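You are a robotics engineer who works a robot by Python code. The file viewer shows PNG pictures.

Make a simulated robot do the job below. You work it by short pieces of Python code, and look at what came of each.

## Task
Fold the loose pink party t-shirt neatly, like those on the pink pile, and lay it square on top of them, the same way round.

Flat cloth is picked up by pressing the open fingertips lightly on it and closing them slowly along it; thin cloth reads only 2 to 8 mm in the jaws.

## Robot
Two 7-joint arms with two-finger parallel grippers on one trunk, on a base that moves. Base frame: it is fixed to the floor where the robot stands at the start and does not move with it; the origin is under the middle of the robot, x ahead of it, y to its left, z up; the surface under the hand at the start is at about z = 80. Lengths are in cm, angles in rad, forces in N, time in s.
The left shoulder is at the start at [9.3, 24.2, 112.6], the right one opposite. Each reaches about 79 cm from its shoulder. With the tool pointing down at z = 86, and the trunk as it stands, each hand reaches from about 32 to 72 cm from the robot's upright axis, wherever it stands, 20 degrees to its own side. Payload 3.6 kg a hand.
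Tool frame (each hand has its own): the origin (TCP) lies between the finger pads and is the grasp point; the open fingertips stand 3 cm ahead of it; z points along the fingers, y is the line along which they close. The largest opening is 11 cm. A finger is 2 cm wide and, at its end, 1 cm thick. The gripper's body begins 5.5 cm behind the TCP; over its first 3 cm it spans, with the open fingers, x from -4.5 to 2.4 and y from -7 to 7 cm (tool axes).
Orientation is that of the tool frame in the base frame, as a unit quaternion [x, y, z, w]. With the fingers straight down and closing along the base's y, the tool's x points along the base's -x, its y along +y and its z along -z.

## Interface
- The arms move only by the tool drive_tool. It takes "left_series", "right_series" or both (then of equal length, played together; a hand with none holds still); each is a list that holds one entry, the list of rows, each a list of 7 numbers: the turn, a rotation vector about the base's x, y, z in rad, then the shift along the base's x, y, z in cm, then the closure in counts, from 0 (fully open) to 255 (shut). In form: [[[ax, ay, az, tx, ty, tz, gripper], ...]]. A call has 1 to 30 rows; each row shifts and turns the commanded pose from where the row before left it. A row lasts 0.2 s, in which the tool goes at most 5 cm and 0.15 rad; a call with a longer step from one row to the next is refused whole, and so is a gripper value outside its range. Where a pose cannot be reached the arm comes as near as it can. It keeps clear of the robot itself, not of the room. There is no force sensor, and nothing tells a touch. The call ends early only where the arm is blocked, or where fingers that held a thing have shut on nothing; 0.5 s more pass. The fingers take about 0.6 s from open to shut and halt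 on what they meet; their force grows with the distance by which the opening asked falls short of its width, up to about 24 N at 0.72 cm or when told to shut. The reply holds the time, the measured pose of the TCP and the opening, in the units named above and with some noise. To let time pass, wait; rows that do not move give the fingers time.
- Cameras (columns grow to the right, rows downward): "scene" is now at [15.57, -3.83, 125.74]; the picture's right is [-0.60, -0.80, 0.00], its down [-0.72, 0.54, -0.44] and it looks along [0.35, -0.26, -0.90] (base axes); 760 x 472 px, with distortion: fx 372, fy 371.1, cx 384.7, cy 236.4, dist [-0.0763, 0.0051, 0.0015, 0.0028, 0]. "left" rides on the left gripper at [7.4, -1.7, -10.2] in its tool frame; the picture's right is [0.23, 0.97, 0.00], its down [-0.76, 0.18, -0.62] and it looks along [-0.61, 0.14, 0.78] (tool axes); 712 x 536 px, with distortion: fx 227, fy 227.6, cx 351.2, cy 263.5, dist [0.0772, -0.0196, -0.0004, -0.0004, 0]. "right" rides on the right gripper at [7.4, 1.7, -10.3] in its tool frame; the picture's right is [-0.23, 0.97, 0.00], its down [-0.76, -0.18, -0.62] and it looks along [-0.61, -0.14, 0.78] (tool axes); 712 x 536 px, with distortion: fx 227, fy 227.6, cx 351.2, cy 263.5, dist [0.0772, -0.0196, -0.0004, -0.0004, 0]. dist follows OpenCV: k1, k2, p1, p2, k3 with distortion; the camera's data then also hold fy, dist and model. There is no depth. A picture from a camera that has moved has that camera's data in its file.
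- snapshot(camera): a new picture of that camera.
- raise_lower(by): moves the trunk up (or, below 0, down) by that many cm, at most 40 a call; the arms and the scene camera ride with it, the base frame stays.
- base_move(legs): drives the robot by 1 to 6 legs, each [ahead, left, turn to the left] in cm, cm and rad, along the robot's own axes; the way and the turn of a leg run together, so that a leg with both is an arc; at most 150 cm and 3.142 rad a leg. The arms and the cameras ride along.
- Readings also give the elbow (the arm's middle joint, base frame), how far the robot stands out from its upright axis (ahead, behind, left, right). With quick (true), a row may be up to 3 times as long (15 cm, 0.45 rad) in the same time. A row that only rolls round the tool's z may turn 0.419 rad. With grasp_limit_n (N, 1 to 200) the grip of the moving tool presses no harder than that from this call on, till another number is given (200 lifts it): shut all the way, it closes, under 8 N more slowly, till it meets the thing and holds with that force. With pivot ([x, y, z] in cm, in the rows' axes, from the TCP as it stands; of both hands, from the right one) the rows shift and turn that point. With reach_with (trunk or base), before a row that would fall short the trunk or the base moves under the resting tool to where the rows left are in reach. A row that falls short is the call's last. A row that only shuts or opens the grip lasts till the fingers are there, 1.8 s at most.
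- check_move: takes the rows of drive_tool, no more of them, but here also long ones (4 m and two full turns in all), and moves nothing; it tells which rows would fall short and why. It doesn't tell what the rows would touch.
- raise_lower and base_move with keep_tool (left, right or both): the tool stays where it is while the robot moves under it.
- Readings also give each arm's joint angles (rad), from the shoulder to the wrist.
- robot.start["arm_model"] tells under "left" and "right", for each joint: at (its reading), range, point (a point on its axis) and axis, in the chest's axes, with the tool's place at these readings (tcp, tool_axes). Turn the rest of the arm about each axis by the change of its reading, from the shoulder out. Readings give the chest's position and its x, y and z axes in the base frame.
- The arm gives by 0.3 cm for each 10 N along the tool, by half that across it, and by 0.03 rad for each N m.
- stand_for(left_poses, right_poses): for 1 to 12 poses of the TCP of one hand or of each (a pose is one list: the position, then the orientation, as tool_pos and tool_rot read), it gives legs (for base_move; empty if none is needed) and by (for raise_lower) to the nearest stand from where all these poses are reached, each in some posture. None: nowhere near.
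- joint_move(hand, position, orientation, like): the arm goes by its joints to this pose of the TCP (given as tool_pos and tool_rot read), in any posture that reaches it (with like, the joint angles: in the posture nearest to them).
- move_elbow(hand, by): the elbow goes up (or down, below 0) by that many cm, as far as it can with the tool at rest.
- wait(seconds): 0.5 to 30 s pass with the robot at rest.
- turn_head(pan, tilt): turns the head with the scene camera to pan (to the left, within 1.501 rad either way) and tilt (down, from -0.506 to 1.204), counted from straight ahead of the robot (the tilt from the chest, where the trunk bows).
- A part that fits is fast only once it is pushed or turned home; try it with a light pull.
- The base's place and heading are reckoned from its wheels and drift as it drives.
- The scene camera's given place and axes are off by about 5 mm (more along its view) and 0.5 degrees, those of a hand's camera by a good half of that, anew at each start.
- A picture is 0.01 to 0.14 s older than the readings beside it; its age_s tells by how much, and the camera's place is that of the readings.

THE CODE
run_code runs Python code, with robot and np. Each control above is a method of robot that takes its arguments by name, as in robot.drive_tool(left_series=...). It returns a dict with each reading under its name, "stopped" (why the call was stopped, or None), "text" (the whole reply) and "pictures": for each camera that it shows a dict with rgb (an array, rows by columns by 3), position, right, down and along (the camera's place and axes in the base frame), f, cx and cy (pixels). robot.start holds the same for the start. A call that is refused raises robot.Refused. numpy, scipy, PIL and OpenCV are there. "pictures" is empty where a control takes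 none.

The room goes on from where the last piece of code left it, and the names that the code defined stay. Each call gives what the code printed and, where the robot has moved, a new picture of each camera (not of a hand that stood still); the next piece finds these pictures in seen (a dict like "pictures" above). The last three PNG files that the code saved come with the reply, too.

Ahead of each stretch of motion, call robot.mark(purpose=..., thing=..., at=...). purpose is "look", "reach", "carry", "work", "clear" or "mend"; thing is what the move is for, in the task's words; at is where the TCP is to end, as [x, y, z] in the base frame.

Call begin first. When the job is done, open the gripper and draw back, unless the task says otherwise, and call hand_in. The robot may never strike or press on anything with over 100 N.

Request:
begin()

```text
The code runs in /workdir/runs/start0.
time_s: 0.0
left_tool_pos: [40.81, -5.26, 112.1]
left_tool_rot: [0.0, 1.0, -0.002, 0.0]
left_grip_width: 10.99
left_joint angles: [2.358, 0.065, -1.627, 1.557, 2.761, -1.899, 2.084]
left_elbow: [35.51, 23.29, 129.71]
right_tool_pos: [29.9, -38.15, 109.23]
right_tool_rot: [0.0, 1.0, -0.001, 0.003]
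right_grip_width: 10.99
right_joint angles: [0.6, 2.491, -0.278, 2.323, 2.8, -1.442, 0.689]
right_elbow: [2.5, -43.7, 136.1]
trunk travel left (down, up): [-24.3, 52.0]
robot x, y, heading: [-0.06, 0.14, 0.002]
stands out: [47.0, 28.0, 30.0, 51.0]
chest position: [7.37, -0.02, 112.98]
chest axes: [[0.979, 0.0, -0.2038], [0.0, 1.0, 0.0002], [0.2038, -0.0002, 0.979]]
head pan, tilt: [-0.642, 1.117]
at 0 s; pictures: scene, right, left
```

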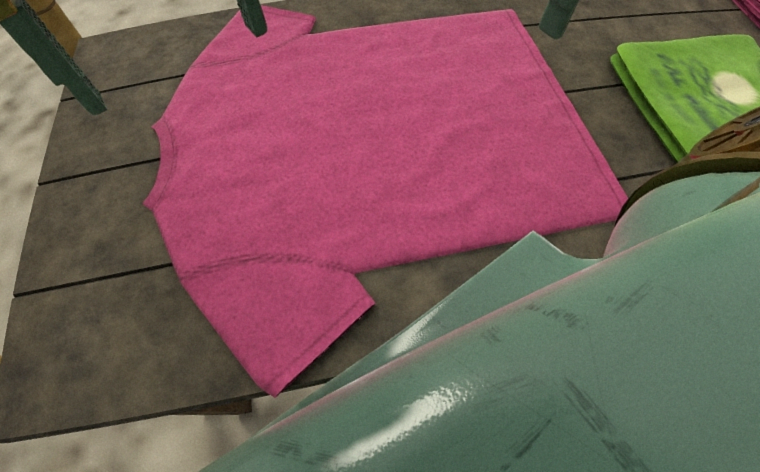

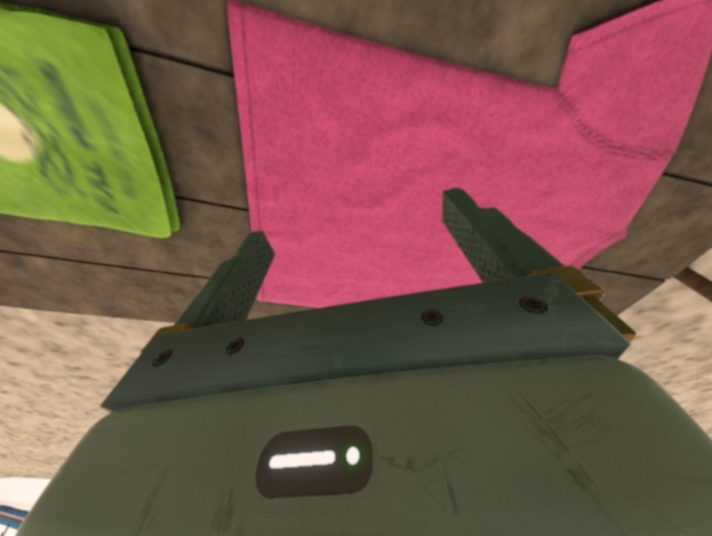

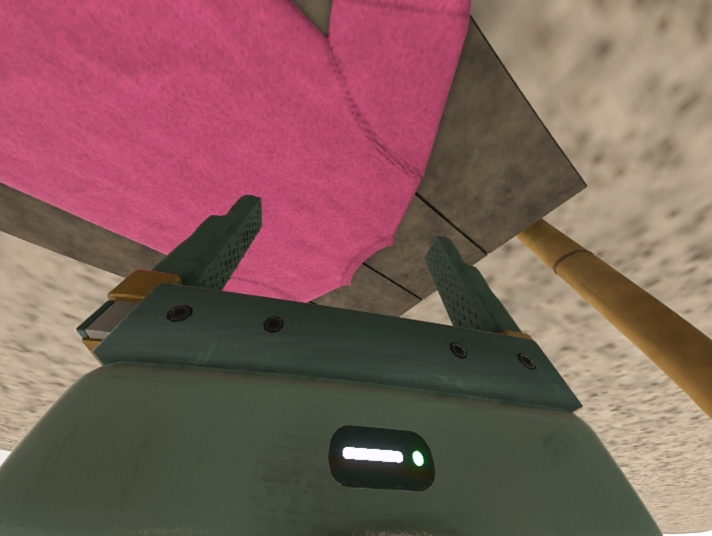

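```python
import json
s=robot.start
print(s.keys())
print(s['text'])
for k,v in s['pictures'].items():
    print(k,{a:(b if a!='rgb' else b.shape) for a,b in v.items()})
print(s['arm_model'])
import os; print(os.listdir('.'))
```

```text
dict_keys(['stopped', 'text', 'time_s', 'left_tool_pos', 'left_tool_rot', 'left_grip_width', 'left_joint angles', 'left_elbow', 'right_tool_pos', 'right_tool_rot', 'right_grip_width', 'right_joint angles', 'right_elbow', 'trunk travel left (down, up)', 'robot x, y, heading', 'stands out', 'chest position', 'chest axes', 'head pan, tilt', 'pictures', 'arm_model'])
time_s: 0.0
left_tool_pos: [40.81, -5.26, 112.1]
left_tool_rot: [0.0, 1.0, -0.002, 0.0]
left_grip_width: 10.99
left_joint angles: [2.358, 0.065, -1.627, 1.557, 2.761, -1.899, 2.084]
left_elbow: [35.51, 23.29, 129.71]
right_tool_pos: [29.9, -38.15, 109.23]
right_tool_rot: [0.0, 1.0, -0.001, 0.003]
right_grip_width: 10.99
right_joint angles: [0.6, 2.491, -0.278, 2.323, 2.8, -1.442, 0.689]
right_elbow: [2.5, -43.7, 136.1]
trunk travel left (down, up): [-24.3, 52.0]
robot x, y, heading: [-0.06, 0.14, 0.002]
stands out: [47.0, 28.0, 30.0, 51.0]
chest position: [7.37, -0.02, 112.98]
chest axes: [[0.979, 0.0, -0.2038], [0.0, 1.0, 0.0002], [0.2038, -0.0002, 0.979]]
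head pan, tilt: [-0.642, 1.117]
scene {'position': array([ 15.57,  -3.83, 125.74]), 'right': array([-5.993e-01, -8.005e-01,  1.000e-04]), 'down': array([-0.7196,  0.5386, -0.4382]), 'along': array([ 0.3507, -0.2627, -0.8989]), 'f': 372.0, 'cx': 384.7, 'cy': 236.4, 'fy': 371.1, 'dist': array([-0.0763,  0.0051,  0.0015,  0.0028,  0.    ]), 'model': 'radial', 'age_s': 0.102, 'rgb': (472, 760, 3)}
right {'position': array([ 22.45, -36.36, 119.48]), 'right': array([2.270e-01, 9.739e-01, 7.000e-04]), 'down': array([ 0.7587, -0.1773,  0.6267]), 'along': array([ 0.6105, -0.1417, -0.7793]), 'f': 227.0, 'cx': 351.2, 'cy': 263.5, 'fy': 227.6, 'dist': array([ 0.0772, -0.0196, -0.0004, -0.0004,  0.    ]), 'model': 'radial', 'age_s': 0.096, 'rgb': (536, 712, 3)}
left {'position': array([ 33.5 ,  -6.97, 122.34]), 'right': array([-0.2277,  0.9738, -0.0029]), 'down': array([0.7613, 0.1799, 0.6229]), 'along': array([ 0.6071,  0.1396, -0.7822]), 'f': 227.0, 'cx': 351.2, 'cy': 263.5, 'fy': 227.6, 'dist': array([ 0.0772, -0.0196, -0.0004, -0.0004,  0.    ]), 'model': 'radial', 'age_s': 0.103, 'rgb': (536, 712, 3)}
{'left': {'at': [2.35759, 0.0644, -1.62734, 1.55718, 2.76059, -1.89909, 2.08427], 'range': [[-1.15192, 2.96706], [-0.40143, 2.56563], [-2.56563, 2.56563], [0.03491, 2.51327], [-2.86234, 2.86234], [-2.86234, 2.86234], [-3.00197, 3.00197]], 'point': [[1.94, 17.39, 0.02], [1.94, 24.19, 0.01], [8.54, 24.8, 6.63], [24.17, 23.3, 22.09], [27.09, 14.35, 24.29], [28.96, -5.14, 24.59], [30.08, -5.16, 19.21]], 'axis': [[0.0, -1.0, 0.0002], [-0.7084, 0.0002, 0.7058], [-0.7043, -0.0645, -0.707], [0.7047, 0.0563, -0.7072], [-0.0951, 0.9953, -0.0155], [-0.8404, 0.4274, 0.3332], [-0.205, 0.0041, 0.9788]], 'slides': [False, False, False, False, False, False, False], 'tcp': [32.85, -5.22, 6.0], 'tool_axes':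 [[-0.9788, 0.0001, -0.205], [0.0009, 1.0, -0.004], [0.205, -0.0041, -0.9788]]}, 'right': {'at': [0.60109, 2.49093, -0.27751, 2.32286, 2.79916, -1.44217, 0.68975], 'range': [[-1.15192, 2.96706], [-0.40143, 2.56563], [-2.56563, 2.56563], [0.03491, 2.51327], [-2.86234, 2.86234], [-2.86234, 2.86234], [-3.00197, 3.00197]], 'point': [[1.94, -17.35, 0.02], [1.94, -24.15, 0.02], [-2.27, -29.82, 6.16], [-9.52, -43.68, 21.68], [0.09, -43.06, 22.5], [18.8, -38.07, 19.55], [19.95, -38.08, 14.17]], 'axis': [[0.0, -1.0, 0.0002], [-0.8244, -0.0001, -0.566], [-0.4504, -0.6056, 0.6561], [-0.1038, 0.7653, 0.6352], [0.9553, 0.2545, -0.1506], [0.643, -0.6689, -0.3732], [0.2088, -0.0015, -0.978]], 'slides': [False, False, False, False, False, False, False], 'tcp': [22.76, -38.1, 0.97], 'tool_axes': [[-0.978, 0.0003, -0.2088], [0.0006, 1.0, -0.0014], [0.2088, -0.0015, -0.978]]}}
['now.json', '.link', '.new', '.mark', '.shown', 'printed.txt', 'pics']
at 0 s; pictures: none, as the robot has not moved
```

```python
import cv2
from PIL import Image
from scipy.spatial.transform import Rotation as Rot
def K(p): return np.array([[p['f'],0,p['cx']],[0,p.get('fy',p['f']),p['cy']],[0,0,1.]])
def Rm(p): return np.array([p['right'],p['down'],p['along']],float)
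def ray(p,uv):
    n=cv2.undistortPointsIter(np.array(uv,float).reshape(-1,1,2),K(p),np.array(p['dist']),None,None,(3,100,1e-9)).reshape(-1,2)
    d=np.c_[n,np.ones(len(n))]@Rm(p)
    return d/np.linalg.norm(d,axis=1)[:,None]
def onz(p,uv,z=80):
    d=ray(p,uv); o=np.array(p['position'])
    return o+d*((z-o[2])/d[:,2])[:,None]
def proj(p,X):
    X=np.array(X,float).reshape(-1,3)
    c=(X-p['position'])@Rm(p).T
    x=c[:,0]/c[:,2];y=c[:,1]/c[:,2];r2=x*x+y*y
    k1,k2,p1,p2,k3=p['dist']
    rad=1+k1*r2+k2*r2*r2+k3*r2**3
    xd=x*rad+2*p1*x*y+p2*(r2+2*x*x); yd=y*rad+p1*(r2+2*y*y)+2*p2*x*y
    uv=np.c_[p['f']*xd+p['cx'],p.get('fy',p['f'])*yd+p['cy']]
    bad=(c[:,2]<=0.1)|(r2>(3.0 if k1<0 else 3.6))
    uv[bad]=-1000
    return uv
def top(p,z=80,xr=(-10,100),yr=(-100,40),s=8,grid=True):
    # picture: up = +x, left = +y
    xs=np.arange(xr[1],xr[0],-1/s); ys=np.arange(yr[1],yr[0],-1/s)
    Y,X=np.meshgrid(ys,xs)
    uv=proj(p,np.c_[X.ravel(),Y.ravel(),np.full(X.size,z)]).astype(np.float32)
    im=cv2.remap(p['rgb'],uv[:,0].reshape(X.shape),uv[:,1].reshape(X.shape),cv2.INTER_CUBIC)
    im=np.ascontiguousarray(im)
    if grid:
        for x in range(int(np.ceil(xr[0]/10)*10),int(xr[1])+1,10):
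            r=int((xr[1]-x)*s); cv2.putText(im,str(x),(2,r-2),0,0.45,(255,255,0),1)
            for y in range(int(np.ceil(yr[0]/10)*10),int(yr[1])+1,10):
                c=int((yr[1]-y)*s); cv2.drawMarker(im,(c,r),(255,255,255),cv2.MARKER_CROSS,7,1)
        for y in range(int(np.ceil(yr[0]/10)*10),int(yr[1])+1,10):
            c=int((yr[1]-y)*s); cv2.putText(im,str(y),(c+2,12),0,0.45,(255,255,0),1)
    return im
def save(im,n): Image.fromarray(im).save(n)
def tri(obs):
    A=np.zeros((3,3));b=np.zeros(3)
    for p,uv in obs:
        d=ray(p,[uv])[0]; M=np.eye(3)-np.outer(d,d); A+=M;b+=M@p['position']
    X=np.linalg.solve(A,b)
    return X,[np.round(proj(p,X)[0]-uv,1) for p,uv in obs]
P0=s['pictures']
for k in P0: save(top(P0[k]),f'top_{k}.png')
```

```text
at 0 s; pictures: top_scene.png, top_right.png, top_left.png
```

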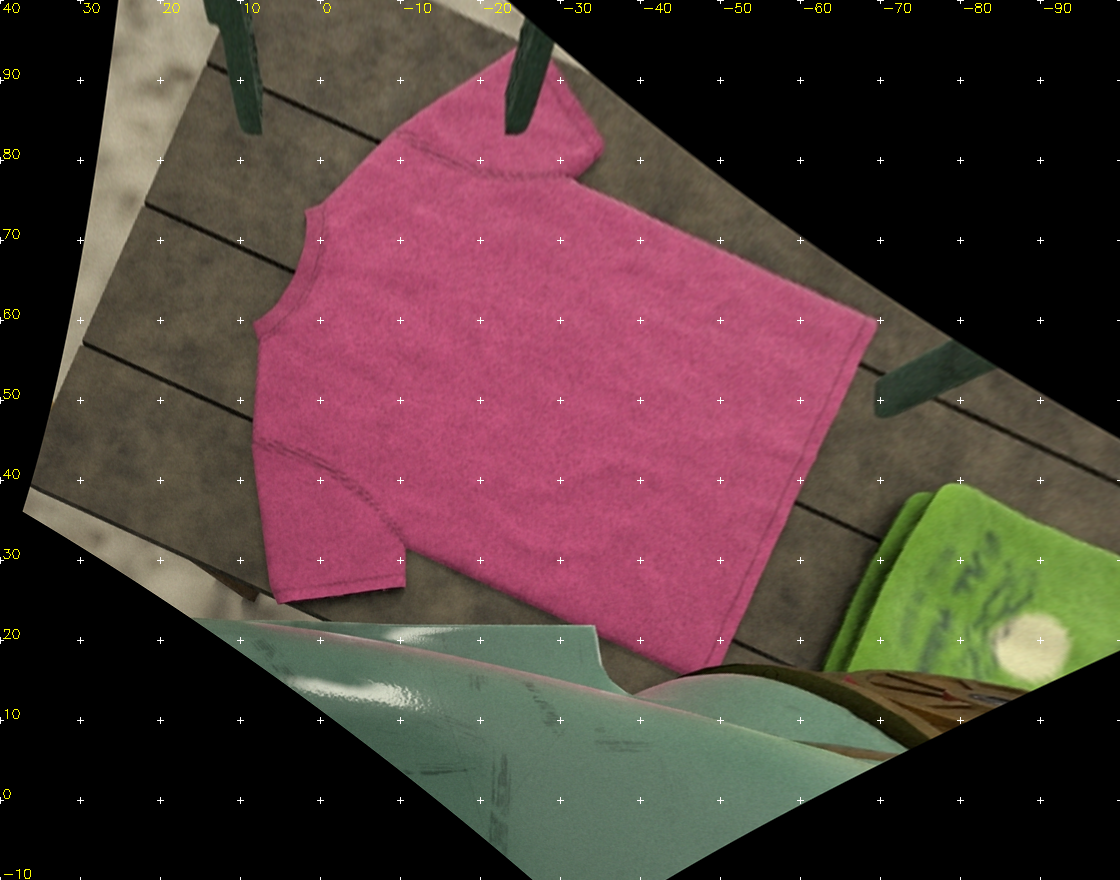

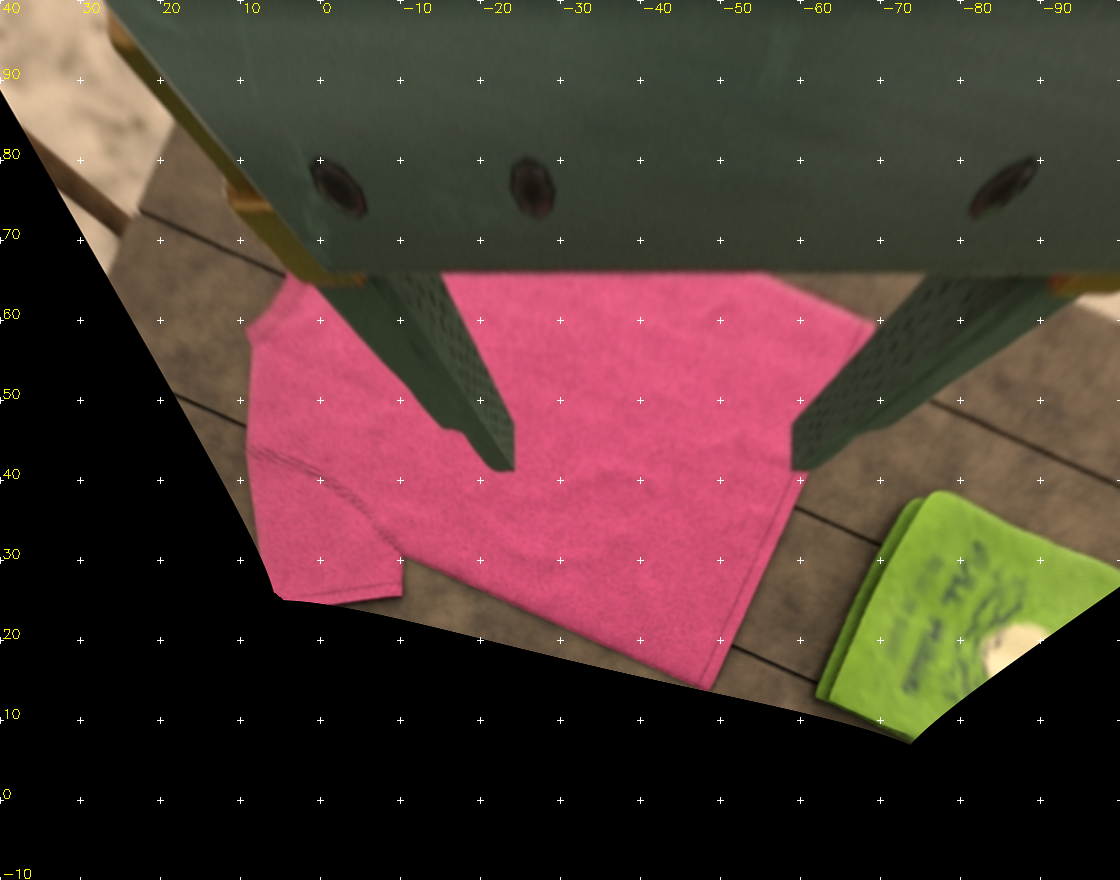

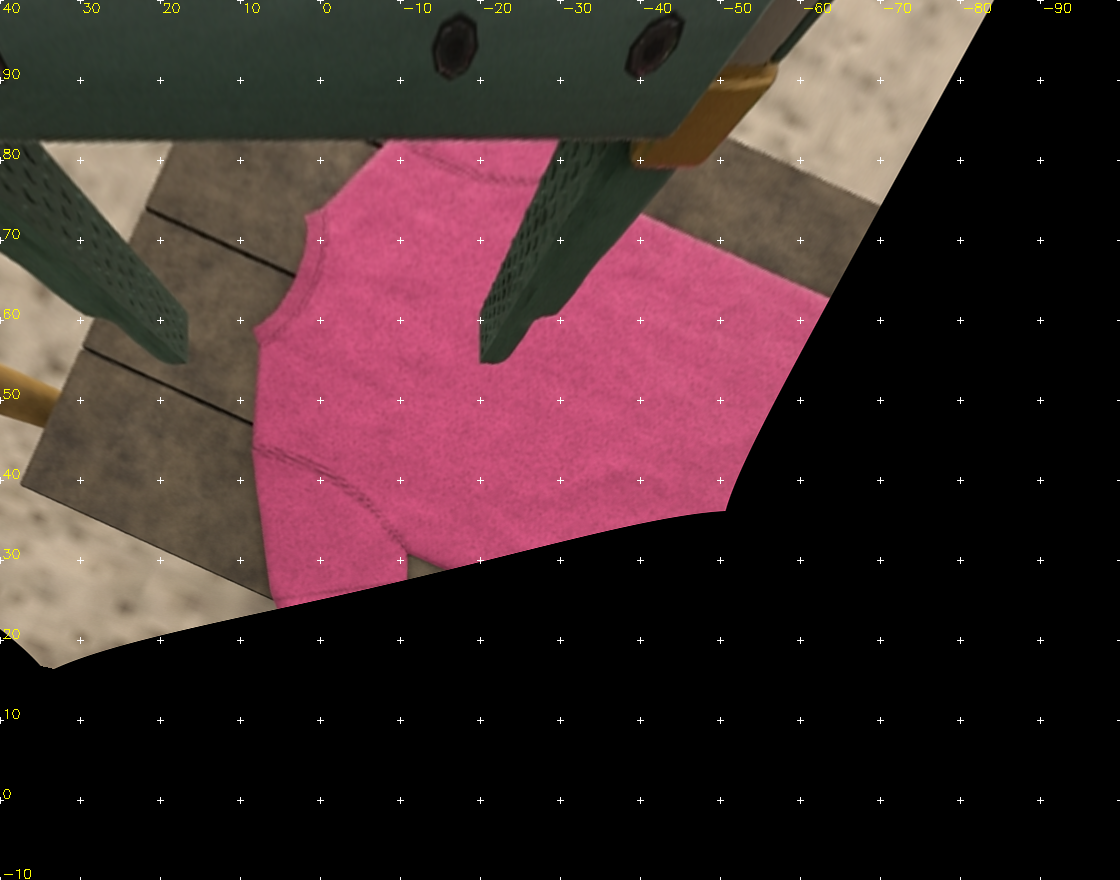

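```python
robot.mark(purpose="look",thing="pink pile",at=[29.9,-38.15,109.23])
r=robot.turn_head(pan=-1.35,tilt=0.6)
print(r['text'])
P1=robot.snapshot(camera='scene')['pictures']['scene']
save(top(P1,xr=(-50,70),yr=(-190,-40),s=7),'t1.png')
```

```text
time_s: 1.5
left_tool_pos: [40.81, -5.26, 112.1]
left_tool_rot: [0.0, 1.0, -0.002, 0.0]
left_grip_width: 10.99
left_joint angles: [2.358, 0.065, -1.627, 1.557, 2.761, -1.899, 2.084]
left_elbow: [35.51, 23.29, 129.71]
right_tool_pos: [29.9, -38.15, 109.23]
right_tool_rot: [0.0, 1.0, -0.001, 0.003]
right_grip_width: 10.99
right_joint angles: [0.6, 2.491, -0.278, 2.323, 2.8, -1.442, 0.689]
right_elbow: [2.5, -43.7, 136.1]
trunk travel left (down, up): [-24.3, 52.0]
robot x, y, heading: [-0.06, 0.14, 0.002]
stands out: [47.0, 28.0, 30.0, 51.0]
chest position: [7.37, -0.02, 112.98]
chest axes: [[0.979, 0.0, -0.2038], [0.0, 1.0, 0.0002], [0.2038, -0.0002, 0.979]]
head pan, tilt: [-1.347, 0.602]
at 1 s; pictures: scene, t1.png
```

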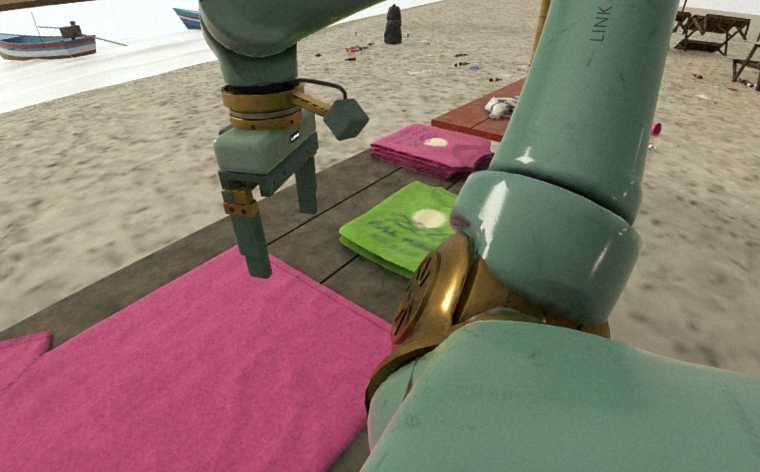

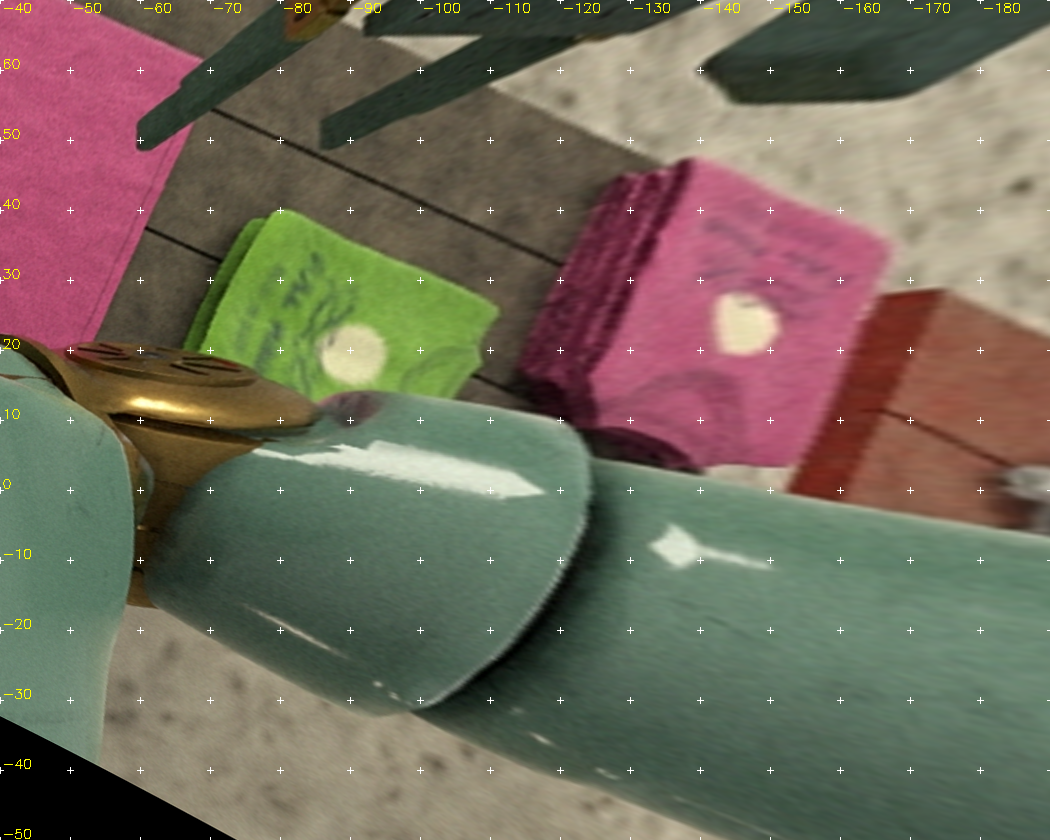

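```python
def avg(cam,n=6):
    ps=[robot.snapshot(camera=cam)['pictures'][cam] for i in range(n)]
    p=dict(ps[-1]); p['rgb']=np.mean([q['rgb'].astype(float) for q in ps],0).round().astype(np.uint8)
    return p
def crop(p,x0,y0,x1,y1,k=5,ticks=10):
    im=cv2.resize(p['rgb'][y0:y1,x0:x1],None,fx=k,fy=k,interpolation=cv2.INTER_CUBIC)
    for x in range((x0//ticks+1)*ticks,x1,ticks):
        c=int((x-x0+.5)*k); cv2.line(im,(c,0),(c,6),(255,255,0),1)
        if x%(2*ticks)==0: cv2.putText(im,str(x),(c-12,18),0,0.4,(255,255,0),1)
    for y in range((y0//ticks+1)*ticks,y1,ticks):
        c=int((y-y0+.5)*k); cv2.line(im,(0,c),(6,c),(255,255,0),1)
        if y%(2*ticks)==0: cv2.putText(im,str(y),(8,c+4),0,0.4,(255,255,0),1)
    return im
P1=avg('scene',6)
save(crop(P1,330,100,520,290,6),'c1.png')
save(top(P1,z=85,xr=(-10,55),yr=(-165,-95),s=12),'t1.png')
```

```text
at 1 s; pictures: c1.png, t1.png
```

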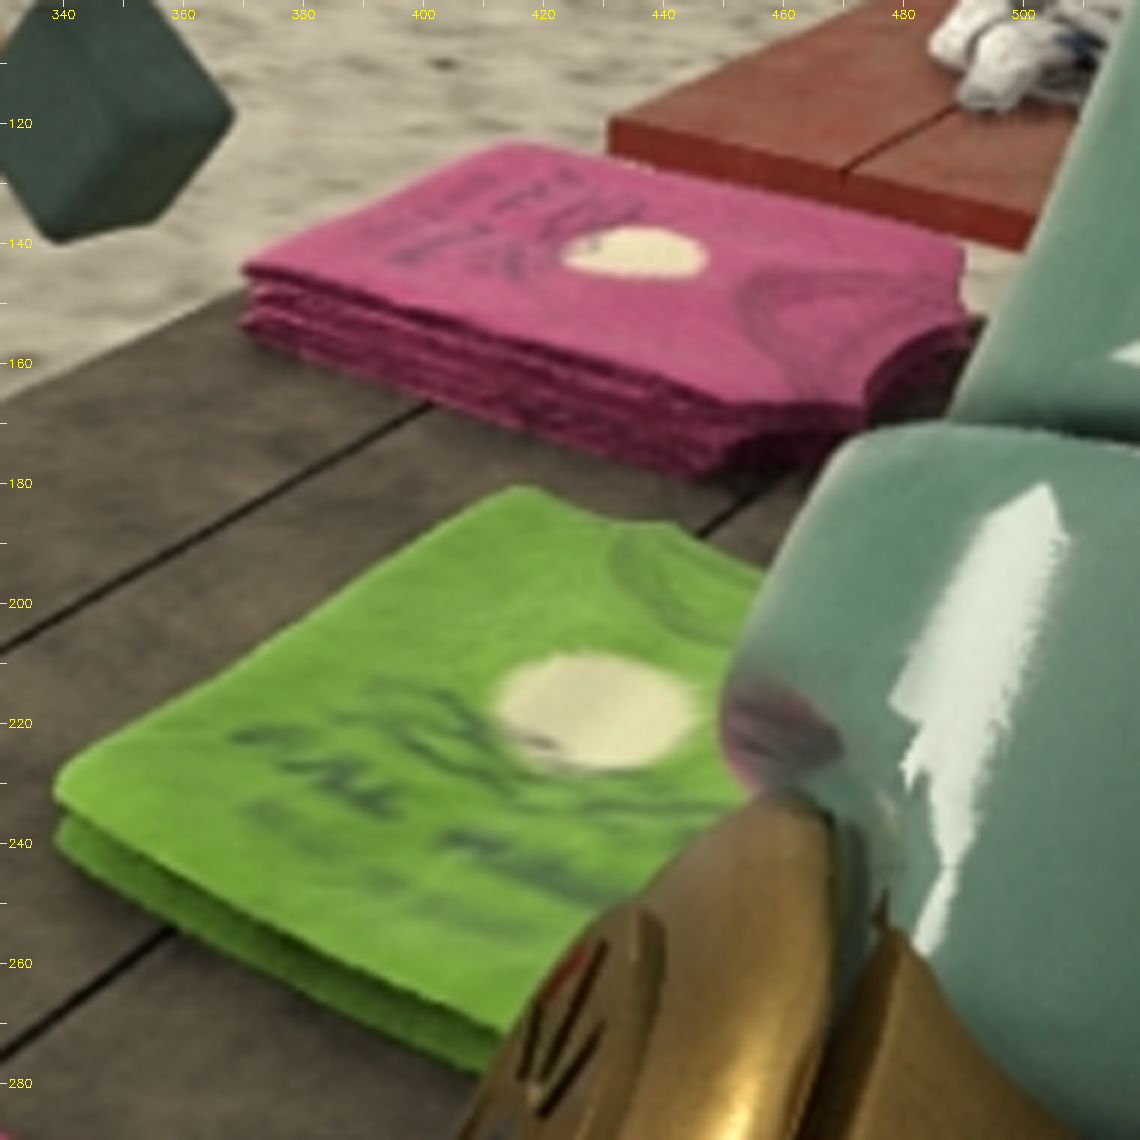

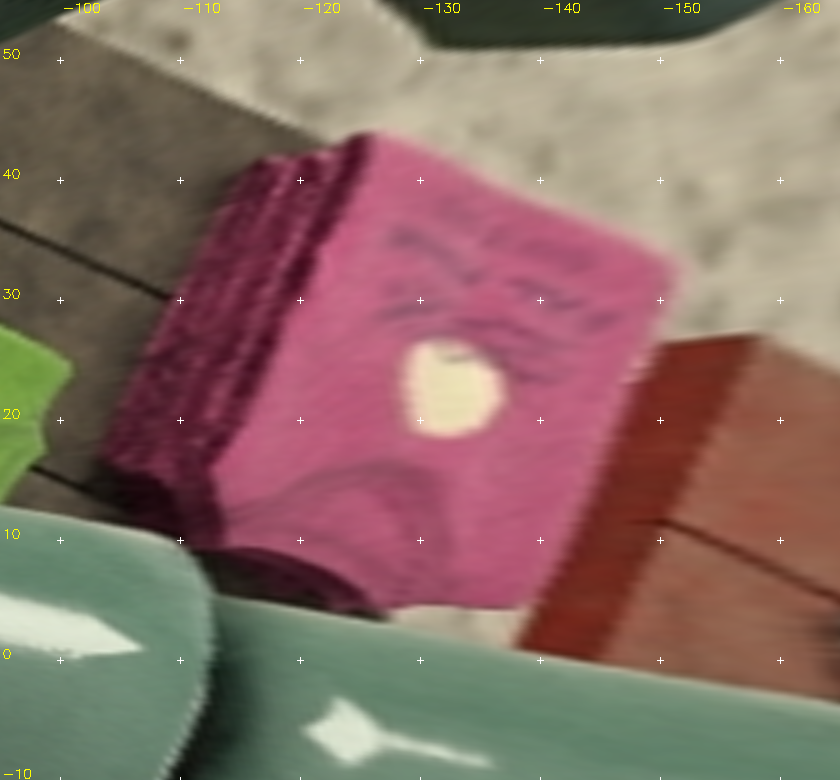

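```python
sc=P0['scene']; rc=P0['right']; lc=P0['left']
np.set_printoptions(precision=2,suppress=True,linewidth=150)
# triangulate table height
print(tri([(sc,(355,274)),(rc,(557,90)),(lc,(329,37))]))
print(tri([(sc,(144,205)),(rc,(627,236)),(lc,(393,245))]))
print(tri([(sc,(513,10)),(rc,(258,299))]))
# table lines
for a,b in [((15,295),(170,264)),((39,184),(158,159)),((0,440),(260,396))]:
    A=onz(sc,[a,b]); d=A[0]-A[1]; print(A, np.degrees(np.arctan2(d[0],d[1])))
A=onz(P1,[(370,154),(446,179)]);print(A)
for z in (84,85,86): print(z,onz(P1,[(370,144.5),(450,166.5),(474,166.5),(491,153),(490,141),(415,122.5)],z))
for x in (66,70,74,78,82,86):
    rows=[[0,0,0,x-29.9,38.15-24,83-109.23,0]]
    r=robot.check_move(right_series=[rows]); print(x,r['text'][:600])
```

```text
(array([ 30.82, -10.66,  80.91]), [array([0.9, 1.4]), array([0.4, 1.3]), array([-0.5,  0.4])])
(array([57.96,  8.04, 81.31]), [array([-0.4, -0.4]), array([-0.9,  1.3]), array([ 0.7, -1.2])])
(array([ 58.44, -68.22,  80.88]), [array([0.1, 0.3]), array([0.1, 0.2])])
[[57.13 29.47 80.  ]
 [47.61  8.7  80.  ]] 24.628737830252444
[[74.49 21.8  80.  ]
 [66.07  3.46 80.  ]] 24.652310396149833
[[39.51 36.16 80.  ]
 [25.64  6.64 80.  ]] 25.16976071272236
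[[  44.93 -128.67   80.  ]
 [  17.08 -114.28   80.  ]]
84 [[  44.52 -127.41   84.  ]
 [  16.28 -114.83   84.  ]
 [   9.18 -116.54   84.  ]
 [   3.96 -129.03   84.  ]
 [   4.15 -140.62   84.  ]
 [  33.27 -155.31   84.  ]]
85 [[  43.82 -124.83   85.  ]
 [  16.2  -112.51   85.  ]
 [   9.25 -114.19   85.  ]
 [   4.15 -126.41   85.  ]
 [   4.33 -137.74   85.  ]
 [  32.81 -152.12   85.  ]]
86 [[  43.12 -122.24   86.  ]
 [  16.11 -110.2    86.  ]
 [   9.32 -111.85   86.  ]
 [   4.34 -123.79   86.  ]
 [   4.51 -134.87   86.  ]
 [  32.36 -148.92   86.  ]]
66 right hand would fall short: row 1 (row 1: joint 1, 2 at its end (1 is at the shoulder); short by 7.4 cm and 0.0 rad; another posture of the arm reaches the last pose; with reach_with the robot looks for a place from which the rows are in reach)
70 right hand would fall short: row 1 (row 1: joint 1, 2 at its end (1 is at the shoulder); short by 10.9 cm and 0.0 rad; the last pose is in reach with the trunk moved by -15.0 cm; with reach_with the robot looks for a place from which the rows are in reach)
74 right hand would fall short: row 1 (row 1: joint 1, 2 at its end (1 is at the shoulder); short by 14.3 cm and 0.0 rad; the last pose is in reach with the trunk moved by -10.0 cm; with reach_with the robot looks for a place from which the rows are in reach)
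78 right hand would fall short: row 1 (row 1: joint 1, 2 at its end (1 is at the shoulder); short by 17.9 cm and 0.0 rad; the last pose is in reach with the trunk moved by -20.0 cm; with reach_with the robot looks for a place from which the rows are in reach)
82 right hand would fall short: row 1 (row 1: joint 1, 2 at its end (1 is at the shoulder); short by 21.6 cm and 0.0 rad; no clear posture reaches the last pose from here; it does with the base 20.0 cm ahead and 0.0 to the left; with reach_with the robot looks for a place from which the rows are in reach)
86 right hand would fall short: row 1 (row 1: joint 1, 2 at its end (1 is at the shoulder); short by 25.3 cm and 0.0 rad; no clear posture reaches the last pose from here; it does with the base 20.0 cm ahead and 0.0 to the left and the trunk moved by -15.0; with reach_with the robot looks for a place from which the rows are in reach)
at 1 s; pictures: scene
```

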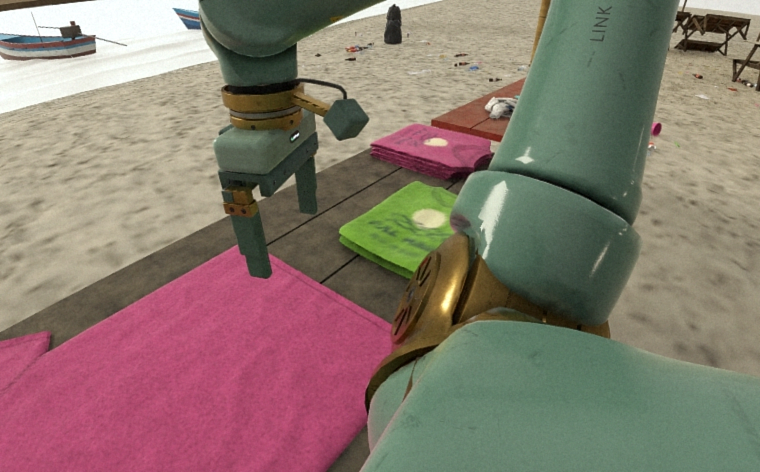

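```python
from scipy.optimize import least_squares
AM=s['arm_model']
def fk(h,q,full=False):
    m=AM[h]; R=np.eye(3); t=np.zeros(3); pts=[];axs=[]
    for i in range(7):
        a=np.array(m['axis'][i]);a=a/np.linalg.norm(a);p=np.array(m['point'][i])
        pts.append(R@p+t);axs.append(R@a)
        Ri=Rot.from_rotvec(a*(q[i]-m['at'][i])).as_matrix()
        t=R@(p-Ri@p)+t; R=R@Ri
    P=R@np.array(m['tcp'])+t; T=R@np.array(m['tool_axes']).T
    return (P,T,np.array(pts),np.array(axs)) if full else (P,T)
def chest(r): return np.array(r['chest position']),np.array(r['chest axes']).T
def ik(h,C,pos,R,q0,it=60,center=0.0):
    cp,cR=C; p=cR.T@(np.array(pos)-cp); Rt=cR.T@R
    rg=np.array(AM[h]['range']); q=np.array(q0,float); mid=rg.mean(1); half=(rg[:,1]-rg[:,0])/2
    for k in range(it):
        P,T,pts,axs=fk(h,q,True)
        e=np.r_[(p-P)/30,Rot.from_matrix(Rt@T.T).as_rotvec()]
        J=np.r_[np.cross(axs,P-pts).T/30,axs.T]
        Jp=J.T@np.linalg.inv(J@J.T+1e-3*np.eye(6))
        dq=Jp@e
        if center: dq+= (np.eye(7)-np.linalg.pinv(J)@J)@(-center*((q-mid)/half)**5)
        n=np.abs(dq).max()
        if n>0.3: dq*=0.3/n
        q=np.clip(q+dq,rg[:,0]+0.02,rg[:,1]-0.02)
        if n<1e-3: break
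    P,T,pts,axs=fk(h,q,True)
    return q,np.linalg.norm(p-P),Rot.from_matrix(Rt@T.T).magnitude(),cR@pts[3]+cp
def margin(h,q):
    rg=np.array(AM[h]['range']); return np.minimum(q-rg[:,0],rg[:,1]-q)
C0=chest(s)
for h in('left','right'):
    P,T=fk(h,s[h+'_joint angles']); print(C0[1]@P+C0[0],Rot.from_matrix(C0[1]@T).as_quat())
A=np.radians(-24.65); U=np.array([np.cos(A),np.sin(A),0]); V=np.array([-np.sin(A),np.cos(A),0]); Z=np.array([0,0,1.])
def uv(X): X=np.atleast_2d(X); return np.c_[X@U,X@V]
pts={'hemN':None,'hemF':(513,10),'armN':(355,274),'armF':(309,34),'slN1':(275,395),'slN2':(375,304),'colN':(144,205),'colF':(152,127),'shN':(179,278),'shF':(189,68),'slF2':(315,17)}
for k,p in pts.items():
    if p: print(k,uv(onz(sc,[p],80.7)))
for k,p in {'hemN':(228,1),'hemF':(258,299),'armN':(557,90),'slN2':(571,36),'colN':(627,236)}.items(): print('r',k,uv(onz(rc,[p],80.7)))
for k,p in {'armN':(329,37),'colN':(393,245),'colF':(349,284),'corner':(586,184)}.items(): print('l',k,uv(onz(lc,[p],80.7)))
print(uv(onz(sc,[(0,440),(260,396)],80.3)))
save(crop(sc,130,230,400,430,4),'c1.png')
```

```text
[ 40.76  -5.23 112.19] [-0.  1. -0.  0.]
[ 29.83 -38.11 109.25] [ 0.  1. -0.  0.]
hemF [[ 81.93 -37.81]]
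armN [[32.75  3.25]]
armF [[82.52  3.49]]
slN1 [[20.24 14.81]]
slN2 [[28.33  1.53]]
colN [[49.7 31.8]]
colF [[65.17 31.89]]
shN [[36.98 26.09]]
shF [[78.49 26.27]]
slF2 [[87.71  1.74]]
r hemN [[ 32.73 -38.01]]
r hemF [[ 81.69 -37.7 ]]
r armN [[32.34  3.16]]
r slN2 [[27.7   0.96]]
r colN [[49.27 32.25]]
l armN [[32.39  3.17]]
l colN [[49.9  31.93]]
l colF [[65.18 31.48]]
l corner [[20.38 49.41]]
[[20.79 49.04]
 [20.5  16.64]]
at 1 s; pictures: c1.png
```

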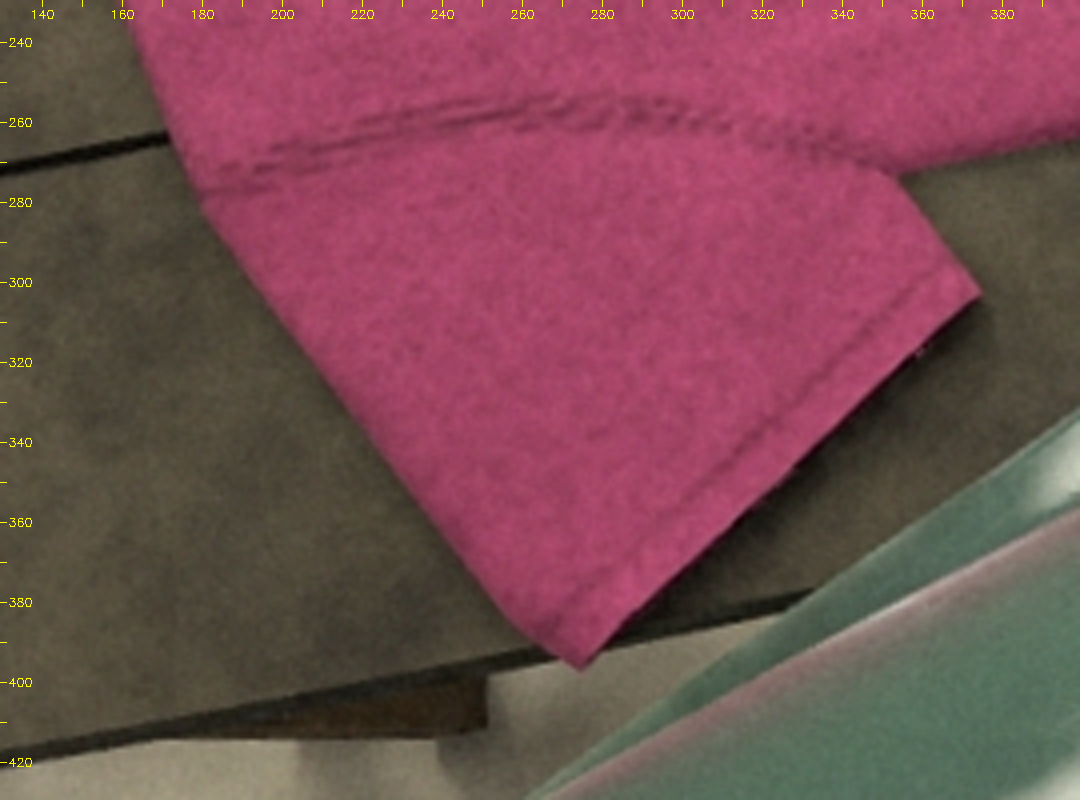

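```python
def W(u,v,z): return u*U+v*V+z*Z
def Rz(a): return Rot.from_rotvec([0,0,a]).as_matrix()
RD=np.diag([-1.,1,-1])
def tool(yaw,tilt=0,axis=None):
    # yaw: turn of the standard down pose about z (base frame); then tilt about axis
    R=Rz(yaw)@RD
    return Rot.from_rotvec(np.array(axis)*tilt).as_matrix()@R if tilt else R
def moved(C,xy,th,dz=0):
    return Rz(th)@C[0]+np.array([xy[0],xy[1],dz]),Rz(th)@C[1]
rng=np.random.default_rng(0)
def search(h,C,poses,n=25,show=4):
    rg=np.array(AM[h]['range']); out=[]
    for i in range(n):
        q=rng.uniform(rg[:,0],rg[:,1]); q,e,er,el=ik(h,C,*poses[0],q,80,0.15)
        if e>0.2 or er>0.02: continue
        qs=[q];ok=True;els=[el]
        for p in poses[1:]:
            q,e,er,el=ik(h,C,*p,q,25,0.1)
            if e>0.3 or er>0.03: ok=False;break
            qs.append(q);els.append(el)
        if ok:
            m=min(margin(h,q).min() for q in qs)
            if not any(np.abs(o[1][0]-qs[0]).max()<0.5 for o in out): out.append((m,qs,els))
    out.sort(key=lambda o:-o[0])
    for m,qs,els in out[:show]: print('  ',h,'m%.2f'%m,qs[0],qs[-1],'elbow',els[0],els[-1])
    return out
def arc(t,H):
    # t 0..1 -> share of the way, height
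    if t<=0.5: d=t; hh=np.sin(np.pi*t)
    else:
        ph=(t-0.5)*np.pi; d=0.5+0.5*(0.7*np.sin(ph)+0.3*(2*t-1)); hh=np.cos(ph)
    return d,H*hh
for bu,bv in [(-5,-13)]:
  C=moved(C0,W(bu,bv,0),A)
  for sg in (1,-1):
    print('base',bu,bv,'side',sg)
    L=[];Rr=[]
    for t in np.linspace(0,1,9):
        d,hh=arc(t,15); L.append((W(27.8+30.5*d,12.4,83.3+hh),tool(A+sg*np.pi/2+np.radians(30-60*t),0.3*t,V)))
        d,hh=arc(t,7); Rr.append((W(38+10*d,-36.3,83.3+hh),tool(A+sg*np.pi/2,0.6*t,V)))
    L=[(W(25.8,11.2,90),L[0][1]),(W(25.8,11.2,83.3),L[0][1])]+L
    search('left',C,L);search('right',C,Rr)
print(uv(onz(sc,[(250,413)],0)))
```

```text
base -5 -13 side 1
   right m0.43 [ 1.55  0.96 -1.66  2.09 -2.33  1.68  2.22] [ 1.7   0.4  -1.97  0.94 -1.81  2.13  1.31] elbow [ -3.6  -65.49 107.9 ] [ 11.19 -56.8  109.27]
   right m0.19 [ 1.51  0.96 -1.61  2.09  1.83 -1.71  0.1 ] [ 1.56  0.43 -1.64  0.94  2.68 -2.35 -0.17] elbow [ -3.8  -65.43 107.25] [ 10.19 -57.12 106.15]
base -5 -13 side -1
   right m0.43 [ 1.65  0.95 -1.78  2.09 -2.26  1.6  -0.87] [ 1.71  0.4  -1.98  0.94 -1.8   2.12 -1.83] elbow [ -3.11 -65.57 109.53] [ 11.22 -56.78 109.36]
   right m0.02 [ 1.14  0.92 -1.17  2.09  1.87 -2.02 -2.96] [ 1.39  0.41 -1.23  0.94  2.66 -2.73 -2.98] elbow [ -5.24 -64.02 101.12] [  9.49 -56.27 102.22]
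[[24.46 44.32]]
at 1 s; pictures: none, as the robot has not moved
```

```python
for bu,bv,tl in [(-1,-15,0.3),(-2,-15,0.25),(-3,-13,0.2),(-1,-20,0.25)]:
  C=moved(C0,W(bu,bv,0),A)
  for sg in (1,-1):
    print('base',bu,bv,'tilt',tl,'side',sg)
    L=[]
    for t in np.linspace(0,1,9):
        d,hh=arc(t,15); L.append((W(27.8+30.5*d,12.4,83.3+hh),tool(A+sg*np.pi/2+np.radians(30-60*t),tl*t,V)))
    L=[(W(25.8,11.2,90),L[0][1]),(W(25.8,11.2,83.3),L[0][1])]+L
    search('left',C,L,n=16)
```

```text
base -1 -15 tilt 0.3 side 1
base -1 -15 tilt 0.3 side -1
base -2 -15 tilt 0.25 side 1
base -2 -15 tilt 0.25 side -1
base -3 -13 tilt 0.2 side 1
base -3 -13 tilt 0.2 side -1
base -1 -20 tilt 0.25 side 1
base -1 -20 tilt 0.25 side -1
at 1 s; pictures: none, as the robot has not moved
```

```python
C=moved(C0,W(-4,-15,0),A)
for nm,p in [('start',(W(25.8,11.2,83.3),30,0)),('s2',(W(27.8,12.4,83.3),30,0)),('rise',(W(31.6,12.4,89),22,0.03)),('rise2',(W(35.4,12.4,94),15,0.06)),('top',(W(43,12.4,98),0,0.1)),('end',(W(58.3,12.4,83.3),-30,0.2))]:
    print(nm); search('left',C,[(p[0],tool(A-np.pi/2+np.radians(p[1]),p[2],V))],n=12)
for h in ('left',):
    P,T,pts,axs=fk(h,s[h+'_joint angles'],True); print(pts,P)
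```

```text
start
s2
   left m0.03 [ 1.11  1.27 -1.32  2.48 -2.55  1.79  2.74] [ 1.11  1.27 -1.32  2.48 -2.55  1.79  2.74] elbow [ 29.64  28.39 105.88] [ 29.64  28.39 105.88]
   left m0.03 [ 0.86  1.24 -1.04  2.48  1.75 -1.91  0.74] [ 0.86  1.24 -1.04  2.48  1.75 -1.91  0.74] elbow [ 28.6   28.54 103.6 ] [ 28.6   28.54 103.6 ]
   left m0.03 [-0.66  2.48  0.17  2.48 -2.16  0.7  -2.74] [-0.66  2.48  0.17  2.48 -2.16  0.7  -2.74] elbow [ 35.36  14.53 126.65] [ 35.36  14.53 126.65]
   left m0.03 [-0.77  2.2   0.38  2.48  1.49 -1.04  0.7 ] [-0.77  2.2   0.38  2.48  1.49 -1.04  0.7 ] elbow [ 34.75  21.14 121.24] [ 34.75  21.14 121.24]
rise
   left m0.12 [ 1.41  1.22 -1.35  2.39 -2.35  1.93  2.48] [ 1.41  1.22 -1.35  2.39 -2.35  1.93  2.48] elbow [ 31.9   26.69 108.4 ] [ 31.9   26.69 108.4 ]
   left m0.12 [ 1.39  1.22 -1.34  2.39  2.05 -1.94  0.6 ] [ 1.39  1.22 -1.34  2.39  2.05 -1.94  0.6 ] elbow [ 31.88  26.69 108.3 ] [ 31.88  26.69 108.3 ]
   left m0.12 [-0.66  2.13  0.56  2.39 -1.92  1.25  2.8 ] [-0.66  2.13  0.56  2.39 -1.92  1.25  2.8 ] elbow [ 33.21  22.96 122.34] [ 33.21  22.96 122.34]
   left m0.12 [-0.6   2.2   0.47  2.39  1.91 -1.16  0.32] [-0.6   2.2   0.47  2.39  1.91 -1.16  0.32] elbow [ 33.17  21.86 124.11] [ 33.17  21.86 124.11]
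rise2
   left m0.27 [ 1.8   1.15 -1.58  2.24 -2.14  1.95  2.28] [ 1.8   1.15 -1.58  2.24 -2.14  1.95  2.28] elbow [ 33.92  24.63 112.89] [ 33.92  24.63 112.89]
   left m0.27 [ 1.77  1.15 -1.55  2.24  2.28 -1.97  0.42] [ 1.77  1.15 -1.55  2.24  2.28 -1.97  0.42] elbow [ 33.92  24.63 112.57] [ 33.92  24.63 112.57]
   left m0.27 [-0.52  2.24  0.55  2.24 -1.63  1.28  2.47] [-0.52  2.24  0.55  2.24 -1.63  1.28  2.47] elbow [ 32.51  20.95 126.47] [ 32.51  20.95 126.47]
top
   left m0.63 [ 2.05  0.97 -1.78  1.89 -1.98  1.95  1.84] [ 2.05  0.97 -1.78  1.89 -1.98  1.95  1.84] elbow [ 36.39  19.85 117.4 ] [ 36.39  19.85 117.4 ]
   left m0.42 [ 1.96  0.97 -1.67  1.89  2.44 -2.03  0.02] [ 1.96  0.97 -1.67  1.89  2.44 -2.03  0.02] elbow [ 36.57  19.9  115.97] [ 36.57  19.9  115.97]
   left m0.26 [-0.7   2.3   0.82  1.89  2.47 -1.57 -0.3 ] [-0.7   2.3   0.82  1.89  2.47 -1.57 -0.3 ] elbow [ 34.85  18.01 125.  ] [ 34.85  18.01 125.  ]
   left m0.21 [-0.63  2.36  0.72  1.89 -1.51  1.49  1.91] [-0.63  2.36  0.72  1.89 -1.51  1.49  1.91] elbow [ 34.33  17.14 126.76] [ 34.33  17.14 126.76]
end
   left m0.72 [ 1.48  0.4  -1.26  0.76  2.02 -2.09 -1.06] [ 1.48  0.4  -1.26  0.76  2.02 -2.09 -1.06] elbow [ 38.8    2.99 104.77] [ 38.8    2.99 104.77]
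   left m0.72 [ 1.68  0.41 -1.82  0.76 -1.93  1.81  0.81] [ 1.68  0.41 -1.82  0.76 -1.93  1.81  0.81] elbow [ 39.56   2.78 108.95] [ 39.56   2.78 108.95]
   left m0.12 [ 1.44 -0.28  1.15  0.76 -0.45 -2.15 -1.77] [ 1.44 -0.28  1.15  0.76 -0.45 -2.15 -1.77] elbow [ 32.86 -11.63 103.72] [ 32.86 -11.63 103.72]
   left m0.09 [ 1.55 -0.31  1.45  0.76  1.01  1.99 -0.06] [ 1.55 -0.31  1.45  0.76  1.01  1.99 -0.06] elbow [ 33.03 -12.38 106.01] [ 33.03 -12.38 106.01]
[[ 1.94 17.39  0.02]
 [ 1.94 24.19  0.01]
 [ 8.54 24.81  6.63]
 [24.16 23.32 22.1 ]
 [27.08 14.37 24.31]
 [28.96 -5.12 24.62]
 [30.08 -5.14 19.24]] [32.85 -5.21  6.03]
at 1 s; pictures: none, as the robot has not moved
```

```python
robot.mark(purpose="reach",thing="pink t-shirt",at=W(25.8,11.2,83.3).tolist())
r=robot.raise_lower(by=10); print(r['text'])
C1=chest(r)
for bu,bv,tl in [(-1,-15,0.2),(0,-15,0.25),(-1,-20,0.2)]:
    C=moved(C1,W(bu,bv,0),A); sg=-1
    print('base',bu,bv,'tilt',tl)
    L=[]
    for t in np.linspace(0,1,9):
        d,hh=arc(t,15); L.append((W(27.8+30.5*d,12.4,83.3+hh),tool(A+sg*np.pi/2+np.radians(30-60*t),tl*t,V)))
    L=[(W(25.8,11.2,90),L[0][1]),(W(25.8,11.2,83.3),L[0][1])]+L
    search('left',C,L,n=12)
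```

```text
time_s: 3.3
left_tool_pos: [40.88, -5.3, 121.96]
left_tool_rot: [0.001, 1.0, -0.001, -0.002]
left_grip_width: 10.99
left_joint angles: [2.314, 0.028, -1.758, 1.435, 2.801, -1.836, 1.906]
left_elbow: [31.62, 22.2, 140.81]
right_tool_pos: [30.03, -38.13, 119.17]
right_tool_rot: [0.0, 1.0, 0.0, 0.0]
right_grip_width: 10.99
right_joint angles: [0.367, 2.445, -0.18, 2.232, 2.779, -1.438, 0.724]
right_elbow: [2.9, -44.61, 146.3]
trunk travel left (down, up): [-34.3, 42.0]
robot x, y, heading: [-0.06, 0.14, 0.002]
stands out: [47.0, 28.0, 30.0, 52.0]
chest position: [4.16, -0.03, 122.93]
chest axes: [[0.9936, 0.0, -0.1129], [0.0, 1.0, 0.0002], [0.1129, -0.0002, 0.9936]]
head pan, tilt: [-1.347, 0.602]
base -1 -15 tilt 0.2
base 0 -15 tilt 0.25
base -1 -20 tilt 0.2
at 3 s; pictures: scene, right, left
```

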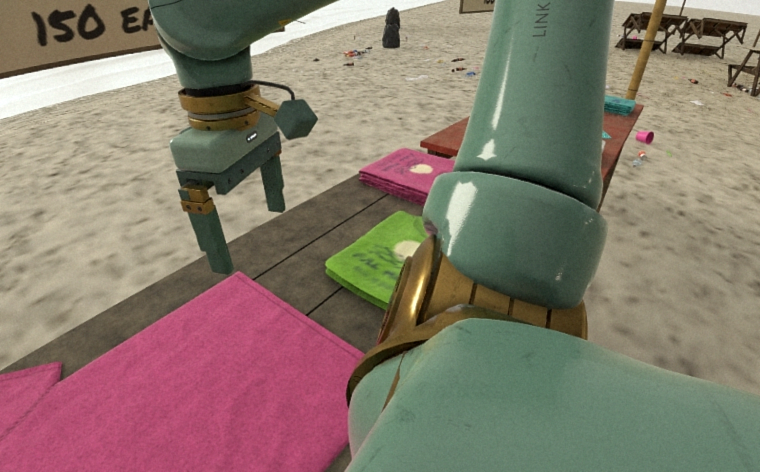

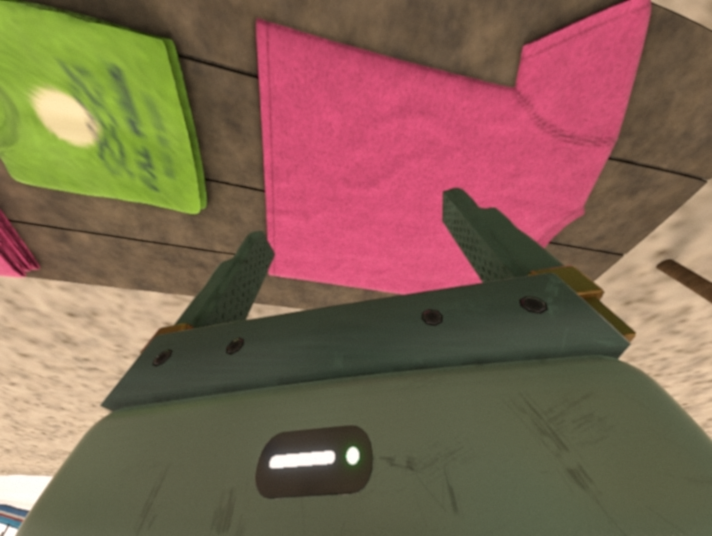

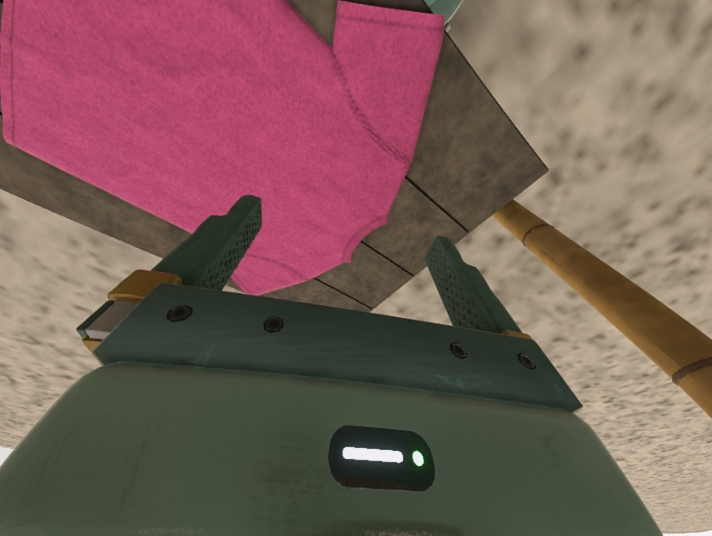

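```python
P2=dict(seen)
robot.mark(purpose="look",thing="way round the table",at=[40.9,-5.3,122.0])
r=robot.turn_head(pan=-0.35,tilt=0.15)
P3=robot.snapshot(camera='scene')['pictures']['scene']
print(P3['position'],P3['along'])
print(onz(P2['left'],[(445,15)],15), uv(onz(P2['left'],[(445,15)],15)))
```

```text
[ 15.28  -3.35 144.35] [ 0.93 -0.34 -0.15]
[[11.61 20.75 15.  ]] [[ 1.9 23.7]]
at 5 s; pictures: scene
```

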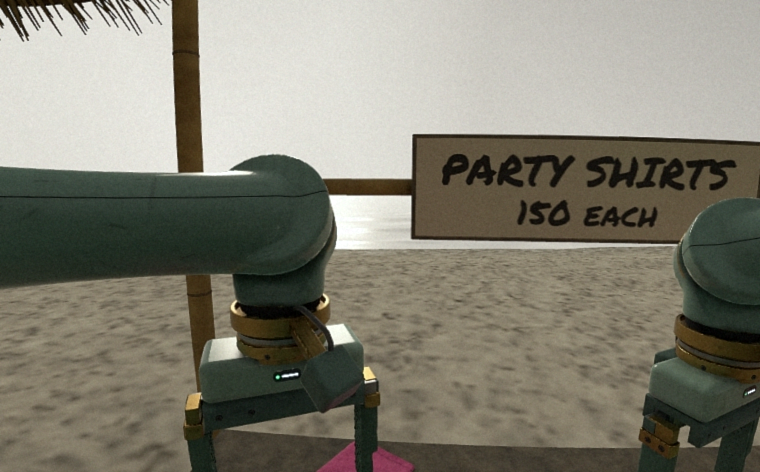

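```python
print('far pole foot',uv(onz(P2['right'],[(661,265)],0)))
print('near pole foot',uv(onz(P2['left'],[(503,208)],0)),uv(onz(P0['left'],[(528,230)],0)))
def onu(p,px,u):
    d=ray(p,px);o=np.array(p['position']); t=(u-o@U)/(d@U); X=o+d*t[:,None]; return np.c_[uv(X),X[:,2]]
for u in (110,130,150,170):
    print(u,onu(P3,[(186,50),(202,350),(413,135),(413,239),(680,243),(370,186)],u).round(0).tolist())
    print('   ',onu(P2['scene'],[(0,78),(160,50)],u).round(0).tolist())
save(crop(P2['left'],380,0,520,80,6),'c1.png')
save(crop(P2['scene'],0,0,760,160,2,20),'c2.png')
```

```text
far pole foot [[ 95.86 204.73]]
near pole foot [[ 25.97 118.27]] [[ 25.78 134.53]]
110 [[110.0, 63.0, 179.0], [110.0, 64.0, 96.0], [110.0, 4.0, 156.0], [110.0, 3.0, 129.0], [110.0, -64.0, 129.0], [110.0, 15.0, 143.0]]
    [[110.0, -14.0, 130.0], [110.0, -46.0, 129.0]]
130 [[130.0, 76.0, 186.0], [130.0, 77.0, 86.0], [130.0, 4.0, 158.0], [130.0, 3.0, 126.0], [130.0, -79.0, 126.0], [130.0, 17.0, 143.0]]
    [[130.0, -16.0, 128.0], [130.0, -55.0, 127.0]]
150 [[150.0, 88.0, 194.0], [150.0, 90.0, 75.0], [150.0, 4.0, 160.0], [150.0, 4.0, 123.0], [150.0, -93.0, 123.0], [150.0, 19.0, 142.0]]
    [[150.0, -18.0, 126.0], [150.0, -63.0, 125.0]]
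170 [[170.0, 101.0, 201.0], [170.0, 103.0, 65.0], [170.0, 4.0, 163.0], [170.0, 4.0, 120.0], [170.0, -107.0, 120.0], [170.0, 22.0, 142.0]]
    [[170.0, -20.0, 124.0], [170.0, -72.0, 123.0]]
at 5 s; pictures: c1.png, c2.png
```

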